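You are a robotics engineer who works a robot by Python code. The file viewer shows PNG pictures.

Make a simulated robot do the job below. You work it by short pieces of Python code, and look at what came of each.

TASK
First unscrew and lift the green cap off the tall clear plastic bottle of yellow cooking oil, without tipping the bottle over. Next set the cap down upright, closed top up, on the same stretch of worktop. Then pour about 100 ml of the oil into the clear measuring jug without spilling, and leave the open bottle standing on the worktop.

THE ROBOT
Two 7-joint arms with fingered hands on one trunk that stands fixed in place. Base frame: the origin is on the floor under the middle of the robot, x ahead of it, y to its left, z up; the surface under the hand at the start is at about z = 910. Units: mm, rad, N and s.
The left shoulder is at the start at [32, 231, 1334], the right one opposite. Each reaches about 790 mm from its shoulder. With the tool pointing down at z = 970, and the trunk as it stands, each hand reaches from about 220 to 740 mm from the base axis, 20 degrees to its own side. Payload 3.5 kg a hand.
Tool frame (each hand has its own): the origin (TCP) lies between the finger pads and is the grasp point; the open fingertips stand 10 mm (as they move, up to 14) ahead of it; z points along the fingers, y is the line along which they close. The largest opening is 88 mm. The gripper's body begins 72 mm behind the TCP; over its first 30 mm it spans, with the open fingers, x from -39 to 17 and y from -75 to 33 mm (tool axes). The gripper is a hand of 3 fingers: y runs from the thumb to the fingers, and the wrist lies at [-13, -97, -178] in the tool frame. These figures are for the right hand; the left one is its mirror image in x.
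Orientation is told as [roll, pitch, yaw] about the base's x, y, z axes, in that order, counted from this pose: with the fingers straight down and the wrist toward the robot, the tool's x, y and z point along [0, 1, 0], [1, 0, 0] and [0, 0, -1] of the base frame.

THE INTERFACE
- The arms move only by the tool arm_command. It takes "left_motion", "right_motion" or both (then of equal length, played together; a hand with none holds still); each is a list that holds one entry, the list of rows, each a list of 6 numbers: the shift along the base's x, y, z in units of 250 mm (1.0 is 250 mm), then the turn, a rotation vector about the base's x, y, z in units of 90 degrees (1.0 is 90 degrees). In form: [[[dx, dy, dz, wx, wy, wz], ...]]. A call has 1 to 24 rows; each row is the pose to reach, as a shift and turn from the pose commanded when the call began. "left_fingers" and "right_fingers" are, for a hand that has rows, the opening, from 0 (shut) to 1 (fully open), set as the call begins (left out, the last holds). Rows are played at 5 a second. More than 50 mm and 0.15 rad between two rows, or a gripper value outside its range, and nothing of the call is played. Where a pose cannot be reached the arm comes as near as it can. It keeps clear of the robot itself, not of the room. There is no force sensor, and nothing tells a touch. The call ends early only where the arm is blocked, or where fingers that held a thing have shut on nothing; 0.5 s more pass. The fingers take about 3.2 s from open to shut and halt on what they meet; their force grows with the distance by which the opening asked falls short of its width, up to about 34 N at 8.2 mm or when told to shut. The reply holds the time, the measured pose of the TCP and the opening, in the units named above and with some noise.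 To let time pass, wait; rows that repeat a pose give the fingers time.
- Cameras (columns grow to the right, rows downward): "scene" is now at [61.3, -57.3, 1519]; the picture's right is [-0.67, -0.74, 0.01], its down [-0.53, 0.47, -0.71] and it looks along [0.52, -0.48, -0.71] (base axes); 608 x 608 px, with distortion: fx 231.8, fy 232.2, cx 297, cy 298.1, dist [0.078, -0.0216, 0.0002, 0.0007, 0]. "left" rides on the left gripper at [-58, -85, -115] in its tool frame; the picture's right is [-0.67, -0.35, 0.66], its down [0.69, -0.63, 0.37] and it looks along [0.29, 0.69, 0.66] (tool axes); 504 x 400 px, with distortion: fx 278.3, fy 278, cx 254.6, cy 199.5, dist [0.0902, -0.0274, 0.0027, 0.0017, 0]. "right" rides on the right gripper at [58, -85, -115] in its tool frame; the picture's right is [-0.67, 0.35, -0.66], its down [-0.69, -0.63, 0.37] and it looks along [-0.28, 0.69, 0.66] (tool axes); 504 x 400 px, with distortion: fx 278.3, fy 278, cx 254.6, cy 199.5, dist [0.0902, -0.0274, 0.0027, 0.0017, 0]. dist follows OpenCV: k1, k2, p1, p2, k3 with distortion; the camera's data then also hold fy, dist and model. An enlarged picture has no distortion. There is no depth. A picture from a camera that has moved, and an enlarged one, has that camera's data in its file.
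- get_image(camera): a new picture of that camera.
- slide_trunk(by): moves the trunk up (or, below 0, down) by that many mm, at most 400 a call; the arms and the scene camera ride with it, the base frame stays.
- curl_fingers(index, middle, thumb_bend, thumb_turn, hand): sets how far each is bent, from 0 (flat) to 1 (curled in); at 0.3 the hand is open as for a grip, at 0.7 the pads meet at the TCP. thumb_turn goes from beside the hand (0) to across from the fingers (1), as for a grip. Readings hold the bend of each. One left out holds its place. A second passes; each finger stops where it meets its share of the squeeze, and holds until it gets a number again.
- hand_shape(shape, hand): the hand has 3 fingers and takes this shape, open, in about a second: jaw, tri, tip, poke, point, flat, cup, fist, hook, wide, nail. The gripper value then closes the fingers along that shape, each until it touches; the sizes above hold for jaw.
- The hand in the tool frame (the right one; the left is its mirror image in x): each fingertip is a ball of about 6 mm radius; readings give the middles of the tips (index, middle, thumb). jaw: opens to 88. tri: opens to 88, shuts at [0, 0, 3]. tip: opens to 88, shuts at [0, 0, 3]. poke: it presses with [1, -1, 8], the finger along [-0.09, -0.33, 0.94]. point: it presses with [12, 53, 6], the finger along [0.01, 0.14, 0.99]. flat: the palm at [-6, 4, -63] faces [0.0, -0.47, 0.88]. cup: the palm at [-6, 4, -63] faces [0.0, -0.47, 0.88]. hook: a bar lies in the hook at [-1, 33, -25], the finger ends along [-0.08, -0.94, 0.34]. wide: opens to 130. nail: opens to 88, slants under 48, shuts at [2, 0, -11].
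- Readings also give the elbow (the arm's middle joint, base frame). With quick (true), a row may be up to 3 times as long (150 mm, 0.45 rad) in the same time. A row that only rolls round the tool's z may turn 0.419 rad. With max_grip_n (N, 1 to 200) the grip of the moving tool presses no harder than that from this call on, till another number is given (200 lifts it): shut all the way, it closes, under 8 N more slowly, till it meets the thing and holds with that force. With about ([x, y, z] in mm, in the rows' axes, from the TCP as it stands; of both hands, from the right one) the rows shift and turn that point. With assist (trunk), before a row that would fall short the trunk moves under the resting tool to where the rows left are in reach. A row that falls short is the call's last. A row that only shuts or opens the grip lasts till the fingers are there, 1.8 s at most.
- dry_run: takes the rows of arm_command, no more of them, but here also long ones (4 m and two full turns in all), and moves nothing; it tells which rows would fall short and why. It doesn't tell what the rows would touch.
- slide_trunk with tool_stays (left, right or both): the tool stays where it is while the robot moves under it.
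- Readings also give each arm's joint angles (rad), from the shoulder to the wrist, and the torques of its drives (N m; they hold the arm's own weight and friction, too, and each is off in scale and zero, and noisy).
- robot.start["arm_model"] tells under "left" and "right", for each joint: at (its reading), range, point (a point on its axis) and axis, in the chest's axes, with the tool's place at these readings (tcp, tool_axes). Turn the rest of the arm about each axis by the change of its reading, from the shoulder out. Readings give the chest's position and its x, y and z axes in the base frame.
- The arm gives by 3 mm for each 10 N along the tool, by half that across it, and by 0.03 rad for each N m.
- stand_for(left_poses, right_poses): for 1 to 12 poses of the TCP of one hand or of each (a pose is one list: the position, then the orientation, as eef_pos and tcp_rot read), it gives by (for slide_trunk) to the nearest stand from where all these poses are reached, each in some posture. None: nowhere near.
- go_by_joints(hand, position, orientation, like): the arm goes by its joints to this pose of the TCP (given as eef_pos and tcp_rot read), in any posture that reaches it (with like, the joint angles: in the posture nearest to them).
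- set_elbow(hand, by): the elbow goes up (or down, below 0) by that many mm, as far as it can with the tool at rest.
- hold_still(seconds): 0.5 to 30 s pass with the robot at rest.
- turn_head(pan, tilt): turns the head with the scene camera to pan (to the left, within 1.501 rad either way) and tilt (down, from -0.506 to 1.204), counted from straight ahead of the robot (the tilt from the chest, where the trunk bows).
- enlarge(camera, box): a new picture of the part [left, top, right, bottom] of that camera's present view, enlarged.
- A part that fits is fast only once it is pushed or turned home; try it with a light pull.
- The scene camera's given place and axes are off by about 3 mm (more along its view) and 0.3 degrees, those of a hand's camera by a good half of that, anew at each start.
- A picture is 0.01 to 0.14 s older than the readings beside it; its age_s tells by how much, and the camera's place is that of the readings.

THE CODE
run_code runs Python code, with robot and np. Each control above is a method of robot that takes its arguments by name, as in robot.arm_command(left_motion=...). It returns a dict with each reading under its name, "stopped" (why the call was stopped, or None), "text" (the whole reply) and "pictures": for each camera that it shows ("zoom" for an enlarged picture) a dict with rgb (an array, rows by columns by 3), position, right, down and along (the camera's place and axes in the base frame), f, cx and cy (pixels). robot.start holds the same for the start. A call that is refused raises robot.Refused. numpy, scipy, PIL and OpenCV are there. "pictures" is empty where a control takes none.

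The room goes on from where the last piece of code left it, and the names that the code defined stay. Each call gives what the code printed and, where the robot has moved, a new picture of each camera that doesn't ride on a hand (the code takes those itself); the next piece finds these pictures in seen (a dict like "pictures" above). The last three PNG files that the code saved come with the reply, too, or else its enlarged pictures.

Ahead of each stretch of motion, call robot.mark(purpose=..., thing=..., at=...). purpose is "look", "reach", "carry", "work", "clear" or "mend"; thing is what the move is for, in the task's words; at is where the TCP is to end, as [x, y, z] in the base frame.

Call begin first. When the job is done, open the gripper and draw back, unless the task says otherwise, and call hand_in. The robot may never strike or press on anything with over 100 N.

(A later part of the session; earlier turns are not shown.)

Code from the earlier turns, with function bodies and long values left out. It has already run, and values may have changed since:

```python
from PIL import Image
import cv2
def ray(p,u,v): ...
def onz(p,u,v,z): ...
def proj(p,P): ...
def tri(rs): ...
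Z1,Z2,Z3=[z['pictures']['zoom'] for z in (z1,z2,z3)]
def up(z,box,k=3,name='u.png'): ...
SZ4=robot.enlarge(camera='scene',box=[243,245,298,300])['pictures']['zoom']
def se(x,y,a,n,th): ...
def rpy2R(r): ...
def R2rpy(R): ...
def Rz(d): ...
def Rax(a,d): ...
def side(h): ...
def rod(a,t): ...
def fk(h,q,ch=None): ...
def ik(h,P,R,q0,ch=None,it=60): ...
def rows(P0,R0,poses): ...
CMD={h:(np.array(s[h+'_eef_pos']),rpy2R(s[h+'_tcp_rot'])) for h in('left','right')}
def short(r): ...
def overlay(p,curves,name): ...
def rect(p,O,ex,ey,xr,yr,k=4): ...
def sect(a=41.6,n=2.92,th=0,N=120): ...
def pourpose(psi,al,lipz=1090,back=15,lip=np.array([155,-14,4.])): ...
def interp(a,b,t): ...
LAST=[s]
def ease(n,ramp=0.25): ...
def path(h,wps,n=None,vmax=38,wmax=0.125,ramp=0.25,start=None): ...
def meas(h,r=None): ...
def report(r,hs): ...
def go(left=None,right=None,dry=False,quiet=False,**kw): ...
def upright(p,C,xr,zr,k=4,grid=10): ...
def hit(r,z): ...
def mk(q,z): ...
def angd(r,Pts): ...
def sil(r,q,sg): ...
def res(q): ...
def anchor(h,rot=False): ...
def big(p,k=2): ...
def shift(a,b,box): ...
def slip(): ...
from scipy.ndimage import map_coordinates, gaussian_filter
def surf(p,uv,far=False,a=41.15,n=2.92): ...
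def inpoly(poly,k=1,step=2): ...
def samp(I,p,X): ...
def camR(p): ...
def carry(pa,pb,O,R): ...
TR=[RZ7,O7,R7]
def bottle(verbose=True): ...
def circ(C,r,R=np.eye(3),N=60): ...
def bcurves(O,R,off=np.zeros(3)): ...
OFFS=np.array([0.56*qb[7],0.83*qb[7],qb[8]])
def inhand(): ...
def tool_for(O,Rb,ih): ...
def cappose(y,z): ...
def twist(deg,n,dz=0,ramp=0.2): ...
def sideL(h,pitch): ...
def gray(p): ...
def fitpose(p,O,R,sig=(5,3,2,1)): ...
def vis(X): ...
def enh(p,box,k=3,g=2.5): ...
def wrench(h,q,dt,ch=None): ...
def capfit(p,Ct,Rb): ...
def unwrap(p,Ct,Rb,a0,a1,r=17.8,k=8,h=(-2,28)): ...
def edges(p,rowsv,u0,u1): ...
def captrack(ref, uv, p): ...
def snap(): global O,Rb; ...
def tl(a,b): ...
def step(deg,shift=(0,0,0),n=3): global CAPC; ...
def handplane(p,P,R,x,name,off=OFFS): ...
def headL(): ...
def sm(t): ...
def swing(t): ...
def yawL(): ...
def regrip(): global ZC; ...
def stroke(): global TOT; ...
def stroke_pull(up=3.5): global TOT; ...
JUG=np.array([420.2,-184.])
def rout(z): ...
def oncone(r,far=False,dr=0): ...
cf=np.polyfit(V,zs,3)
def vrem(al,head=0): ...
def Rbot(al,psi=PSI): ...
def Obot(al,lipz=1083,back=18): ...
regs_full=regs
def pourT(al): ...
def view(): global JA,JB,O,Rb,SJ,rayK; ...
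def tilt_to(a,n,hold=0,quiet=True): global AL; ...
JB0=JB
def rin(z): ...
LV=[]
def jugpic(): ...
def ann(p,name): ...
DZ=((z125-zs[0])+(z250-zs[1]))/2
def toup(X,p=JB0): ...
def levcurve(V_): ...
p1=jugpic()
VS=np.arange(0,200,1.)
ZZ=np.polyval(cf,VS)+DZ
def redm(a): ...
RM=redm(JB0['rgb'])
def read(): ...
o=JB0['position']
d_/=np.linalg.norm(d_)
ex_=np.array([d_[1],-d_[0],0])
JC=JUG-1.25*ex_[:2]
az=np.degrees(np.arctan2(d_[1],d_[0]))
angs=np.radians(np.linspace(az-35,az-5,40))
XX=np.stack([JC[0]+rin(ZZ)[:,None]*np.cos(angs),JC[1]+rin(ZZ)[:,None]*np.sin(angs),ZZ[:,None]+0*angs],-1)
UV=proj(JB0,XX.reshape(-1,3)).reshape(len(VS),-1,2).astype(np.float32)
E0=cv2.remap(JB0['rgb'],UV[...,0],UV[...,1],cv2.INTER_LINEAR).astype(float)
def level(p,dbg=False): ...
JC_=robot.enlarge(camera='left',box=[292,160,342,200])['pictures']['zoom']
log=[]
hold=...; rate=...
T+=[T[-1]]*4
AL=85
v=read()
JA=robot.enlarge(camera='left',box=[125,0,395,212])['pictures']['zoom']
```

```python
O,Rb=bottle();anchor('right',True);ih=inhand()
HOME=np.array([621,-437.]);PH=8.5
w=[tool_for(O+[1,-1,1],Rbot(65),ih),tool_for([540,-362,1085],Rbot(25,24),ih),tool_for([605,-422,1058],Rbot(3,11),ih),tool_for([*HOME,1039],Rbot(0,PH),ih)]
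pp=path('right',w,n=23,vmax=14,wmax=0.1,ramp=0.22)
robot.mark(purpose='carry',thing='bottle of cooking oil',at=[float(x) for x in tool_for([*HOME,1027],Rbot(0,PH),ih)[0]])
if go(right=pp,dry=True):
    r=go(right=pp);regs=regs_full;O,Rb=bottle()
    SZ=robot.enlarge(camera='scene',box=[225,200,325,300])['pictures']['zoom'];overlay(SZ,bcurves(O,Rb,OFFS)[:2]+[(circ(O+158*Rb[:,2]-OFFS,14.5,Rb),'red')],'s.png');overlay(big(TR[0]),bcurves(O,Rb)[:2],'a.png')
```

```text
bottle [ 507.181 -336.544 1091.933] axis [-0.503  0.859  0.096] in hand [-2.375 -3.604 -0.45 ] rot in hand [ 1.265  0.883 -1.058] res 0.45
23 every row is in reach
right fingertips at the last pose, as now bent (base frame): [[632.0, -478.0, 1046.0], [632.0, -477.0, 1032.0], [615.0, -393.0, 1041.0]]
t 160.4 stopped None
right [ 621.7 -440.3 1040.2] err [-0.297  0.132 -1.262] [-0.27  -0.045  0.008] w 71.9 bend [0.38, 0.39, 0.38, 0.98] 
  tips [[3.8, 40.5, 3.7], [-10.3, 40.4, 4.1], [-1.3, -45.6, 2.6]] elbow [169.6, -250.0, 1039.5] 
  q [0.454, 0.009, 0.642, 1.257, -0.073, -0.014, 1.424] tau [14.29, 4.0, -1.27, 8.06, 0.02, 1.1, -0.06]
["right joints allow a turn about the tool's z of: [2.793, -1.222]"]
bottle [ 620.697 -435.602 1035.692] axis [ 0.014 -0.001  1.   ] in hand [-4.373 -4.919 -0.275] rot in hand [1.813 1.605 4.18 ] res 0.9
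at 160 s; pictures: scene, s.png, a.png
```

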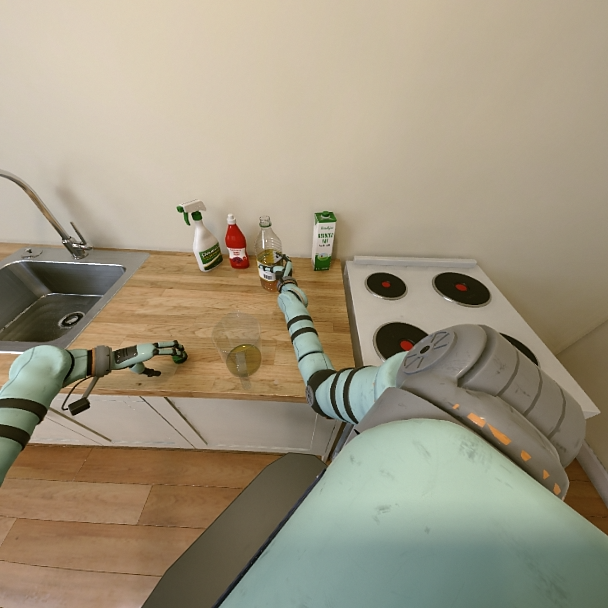

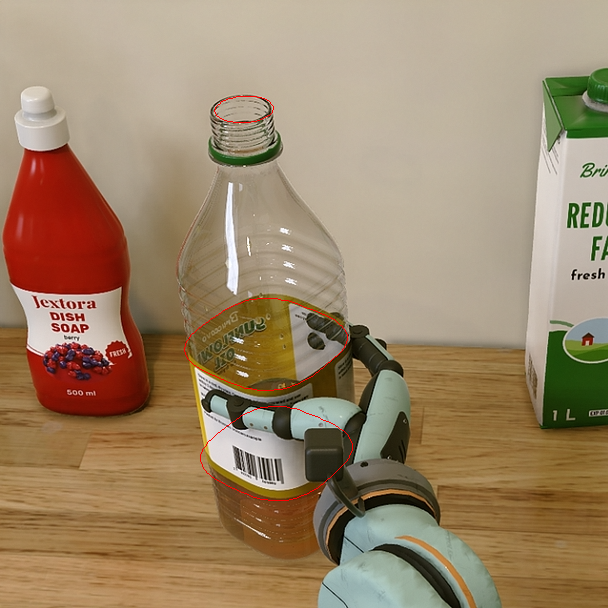

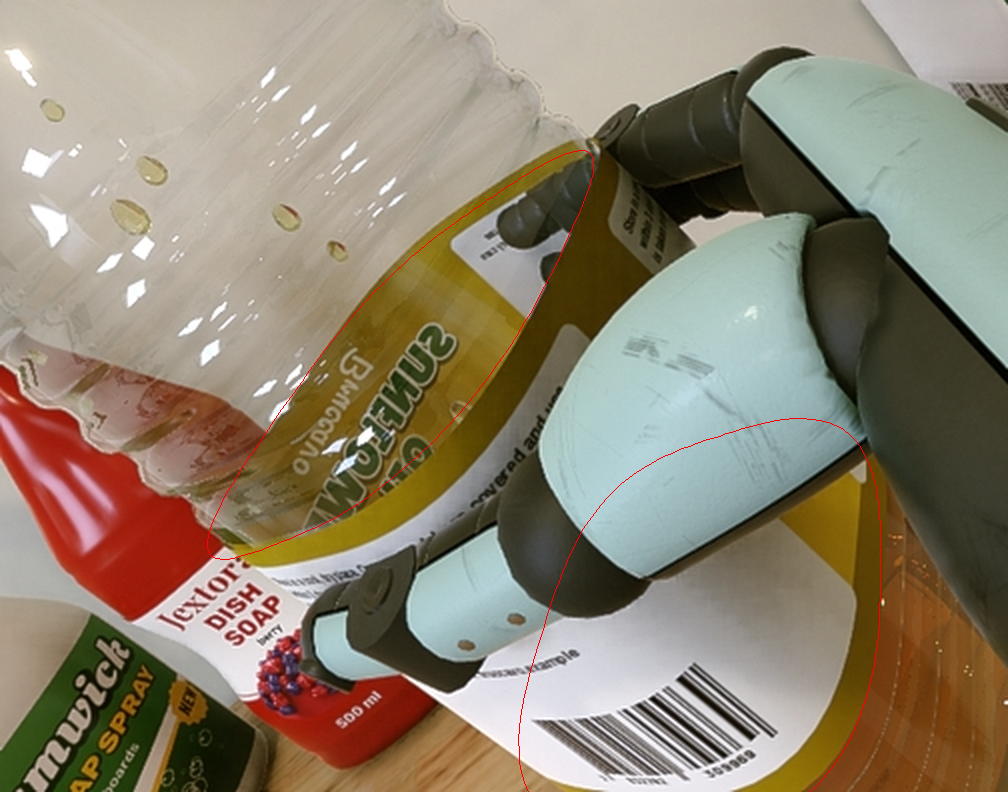

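```python
regs=regs_full[:2];Pm,Rm=meas('right');TR[1:]=[Pm+Rm@ih[0],Rm@ih[1]];O,Rb=bottle()
anchor('right',True);ih=inhand()
r=go(right=path('right',[tool_for([*HOME,1025],Rbot(0,PH),ih)],n=5));O,Rb=bottle()
if O[2]<1029.5 and Rb[2,2]>0.999:
    robot.mark(purpose='clear',thing='bottle of cooking oil',at=[490.,-460.,1070.])
    r=go(right=[CMD['right']],right_fingers=1);O,Rb=bottle()
SZ=robot.enlarge(camera='scene',box=[220,205,320,305])['pictures']['zoom'];overlay(SZ,[],'s.png')
```

```text
bottle [ 620.688 -437.929 1034.583] axis [0.038 0.02  0.999] in hand [-5.537 -2.657 -0.689] rot in hand [ 0.76   3.197 -0.254] res 0.61
t 161.6 stopped None
right [ 622.4 -439.1 1031.2] err [0.633 0.395 0.598] [0.178 0.118 0.021] w 71.9 bend [0.38, 0.39, 0.38, 0.98] 
  tips [[3.8, 40.5, 3.7], [-10.3, 40.4, 4.1], [-1.3, -45.6, 2.6]] elbow [173.8, -243.7, 1044.5] 
  q [0.475, -0.009, 0.675, 1.196, -0.093, 0.079, 1.398] tau [14.47, 4.6, -1.61, 7.83, 0.08, 1.12, -0.05]
["right joints allow a turn about the tool's z of: [2.793, -0.873]"]
bottle [ 627.523 -436.663 1023.515] axis [ 0.028 -0.018  0.999] in hand [-7.952 -1.706  5.01 ] rot in hand [1.818 4.549 0.003] res 0.64
t 163.9 stopped None
right [ 621.8 -437.6 1031.8] err [0.033 1.895 1.198] [0.065 0.101 0.021] w 129.8 bend [0.13, 0.15, 0.0, 1.0] 
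  tips [[5.4, 69.7, -12.2], [-9.9, 70.2, -10.8], [0.4, -71.1, -13.3]] elbow [173.8, -243.7, 1044.5] 
  q [0.473, -0.007, 0.675, 1.196, -0.093, 0.079, 1.398] tau [11.01, 3.55, -1.66, 5.72, 0.0, 0.37, -0.11]
["right joints allow a turn about the tool's z of: [2.793, -0.873]"]
bottle [ 622.705 -436.009 1022.72 ] axis [ 0.035 -0.016  0.999] in hand [-9.111 -1.543  0.644] rot in hand [ 1.831  4.96  -1.832] res 0.61
at 164 s; pictures: scene, s.png
```

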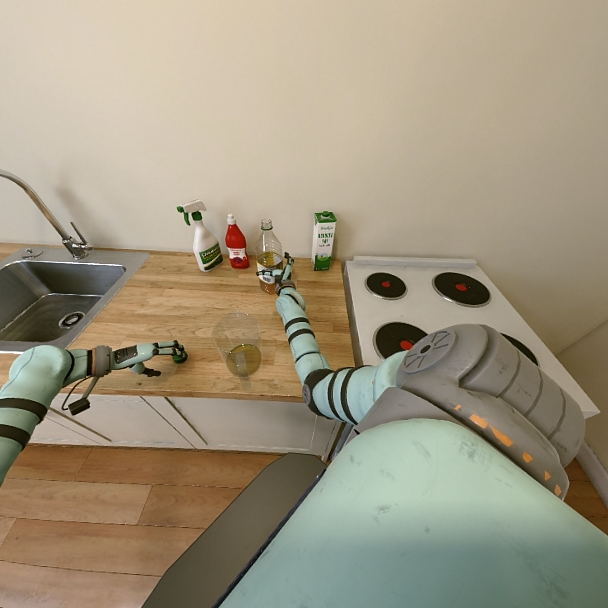

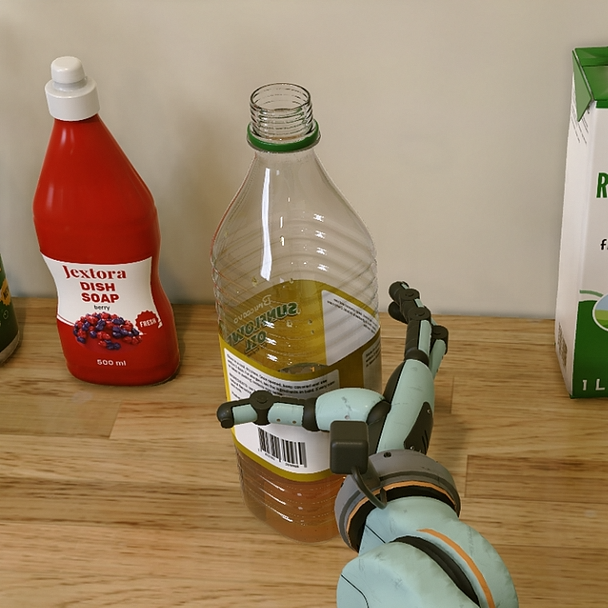

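```python
anchor('right',True);anchor('left')
P,R=CMD['right'];zt=Rz(PH)[:,0]
pr=path('right',[(P-70*zt+[0,0,5],R),(P-135*zt+[0,0,45],R)],n=9)
P,R=CMD['left'];pl=path('left',[(P+[-30,60,90],R)],n=9)
if go(left=pl,right=pr,dry=True):
    r=go(left=pl,right=pr,left_fingers=1,max_grip_n=200)
F1=robot.enlarge(camera='scene',box=[140,180,380,420])['pictures']['zoom']
F2=robot.enlarge(camera='scene',box=[243,245,298,300])['pictures']['zoom']
F3=robot.enlarge(camera='scene',box=[160,290,280,410])['pictures']['zoom']
Image.fromarray(np.hstack([Z3['rgb'],F1['rgb']])).save('a.png');Image.fromarray(np.hstack([SZ4['rgb'],F2['rgb']])).save('b.png');Image.fromarray(big(F3)['rgb']).save('s.png')
```

```text
9 every row is in reach
left fingertips at the last pose, as now bent (base frame): [[463.0, -2.0, 1079.0], [478.0, -4.0, 1079.0], [479.0, 62.0, 1048.0]]
right fingertips at the last pose, as now bent (base frame): [[486.0, -530.0, 1081.0], [488.0, -531.0, 1067.0], [464.0, -391.0, 1075.0]]
t 166.6 stopped None
left [ 473.7   31.5 1065. ] err [-0.6  0.  -1.3] [-0.038  0.007 -0.21 ] w 82.8 bend [0.3, 0.3, 0.34, 0.98] 
  tips [[-4.8, 50.1, 2.5], [9.6, 49.9, 2.9], [0.3, -50.2, 0.4]] elbow [274.7, 348.5, 1175.1] 
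  q [0.92, 0.59, -0.756, 1.314, 2.4, -1.405, -0.824] tau [11.73, 4.94, 3.43, 3.02, 0.45, 0.21, 0.27]
right [ 487.3 -459.8 1078. ] err [-0.983 -2.246  1.2  ] [0. 0. 0.] w 129.8 bend [0.13, 0.15, 0.0, 1.0] 
  tips [[5.4, 69.7, -12.2], [-9.9, 70.2, -10.8], [0.4, -71.1, -13.3]] elbow [46.1, -255.2, 1003.7] 
  q [0.037, 0.007, 0.504, 1.834, 0.063, -0.269, 1.663] tau [6.46, 2.72, 0.11, 5.85, -0.03, 0.44, -0.16]
["left joints allow a turn about the tool's z of: [3.491, -3.491]", "right joints allow a turn about the tool's z of: [1.745, -5.061]"]
at 167 s; pictures: scene, a.png, b.png, s.png
```

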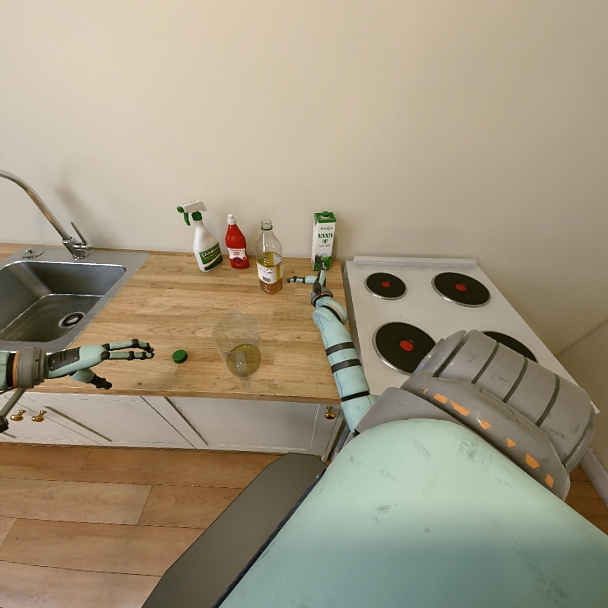

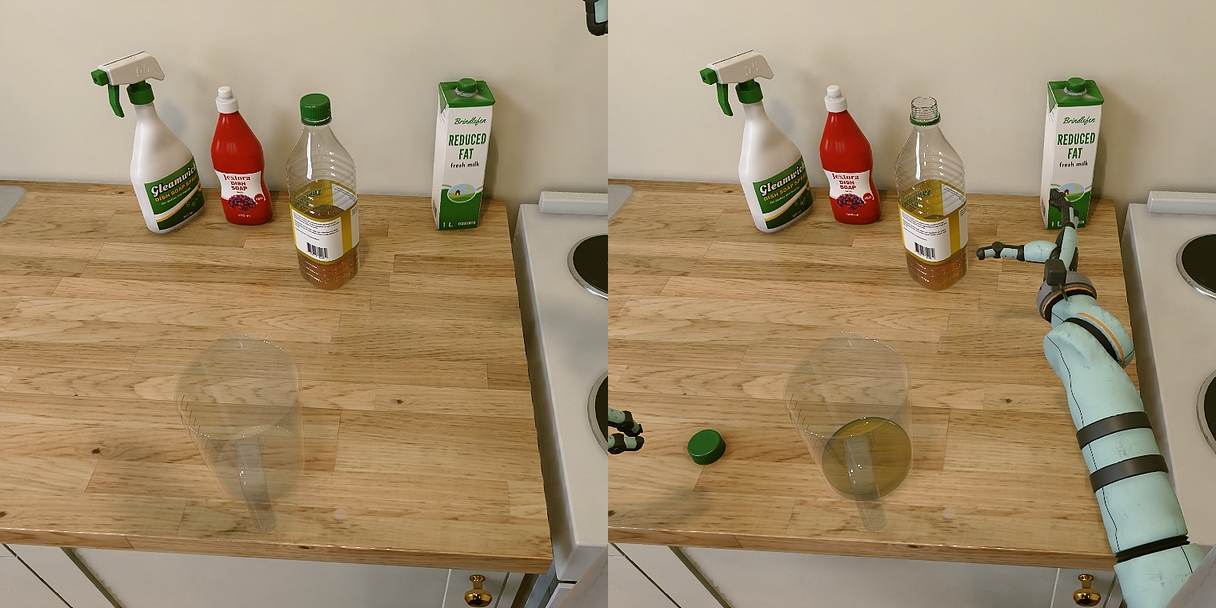

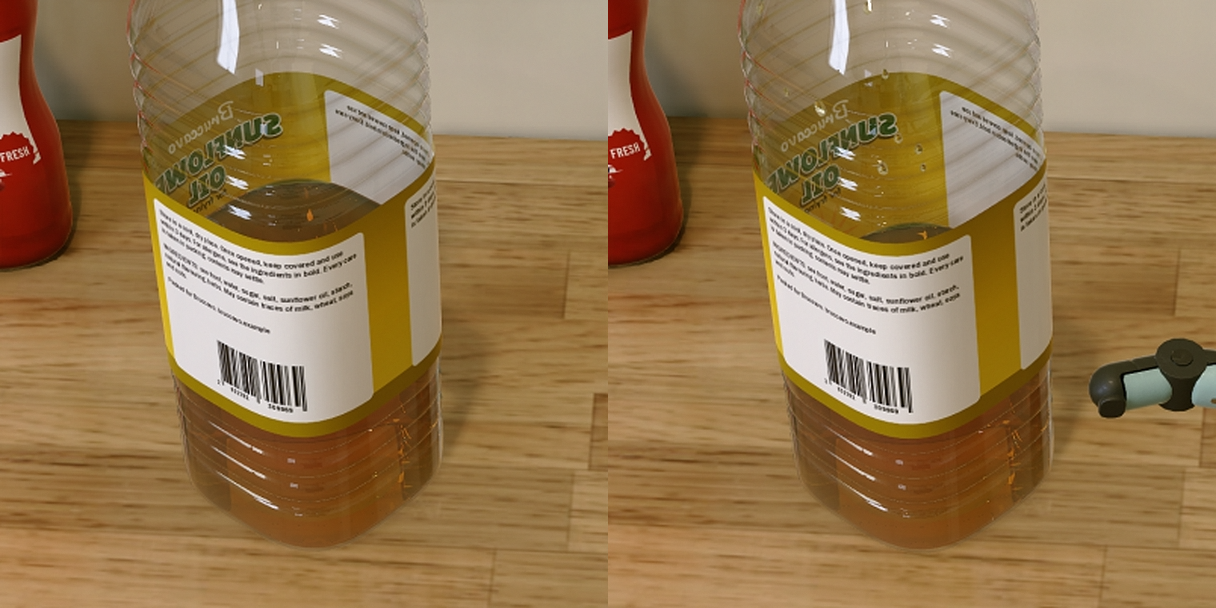

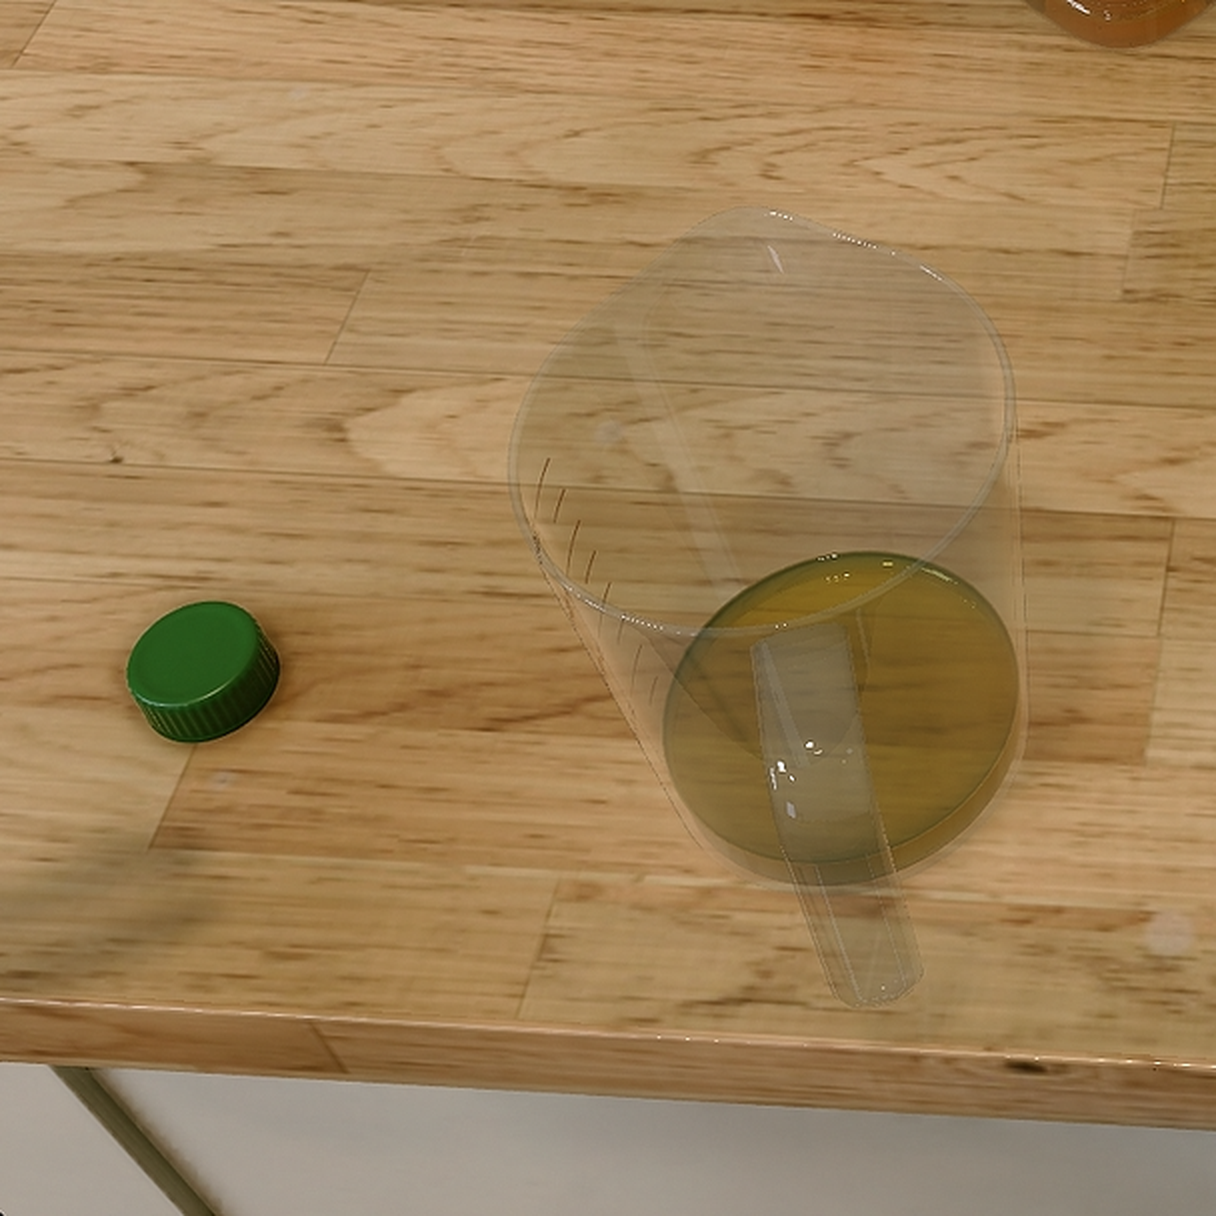

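Request:
hand_in()

```text
Handed in.
```

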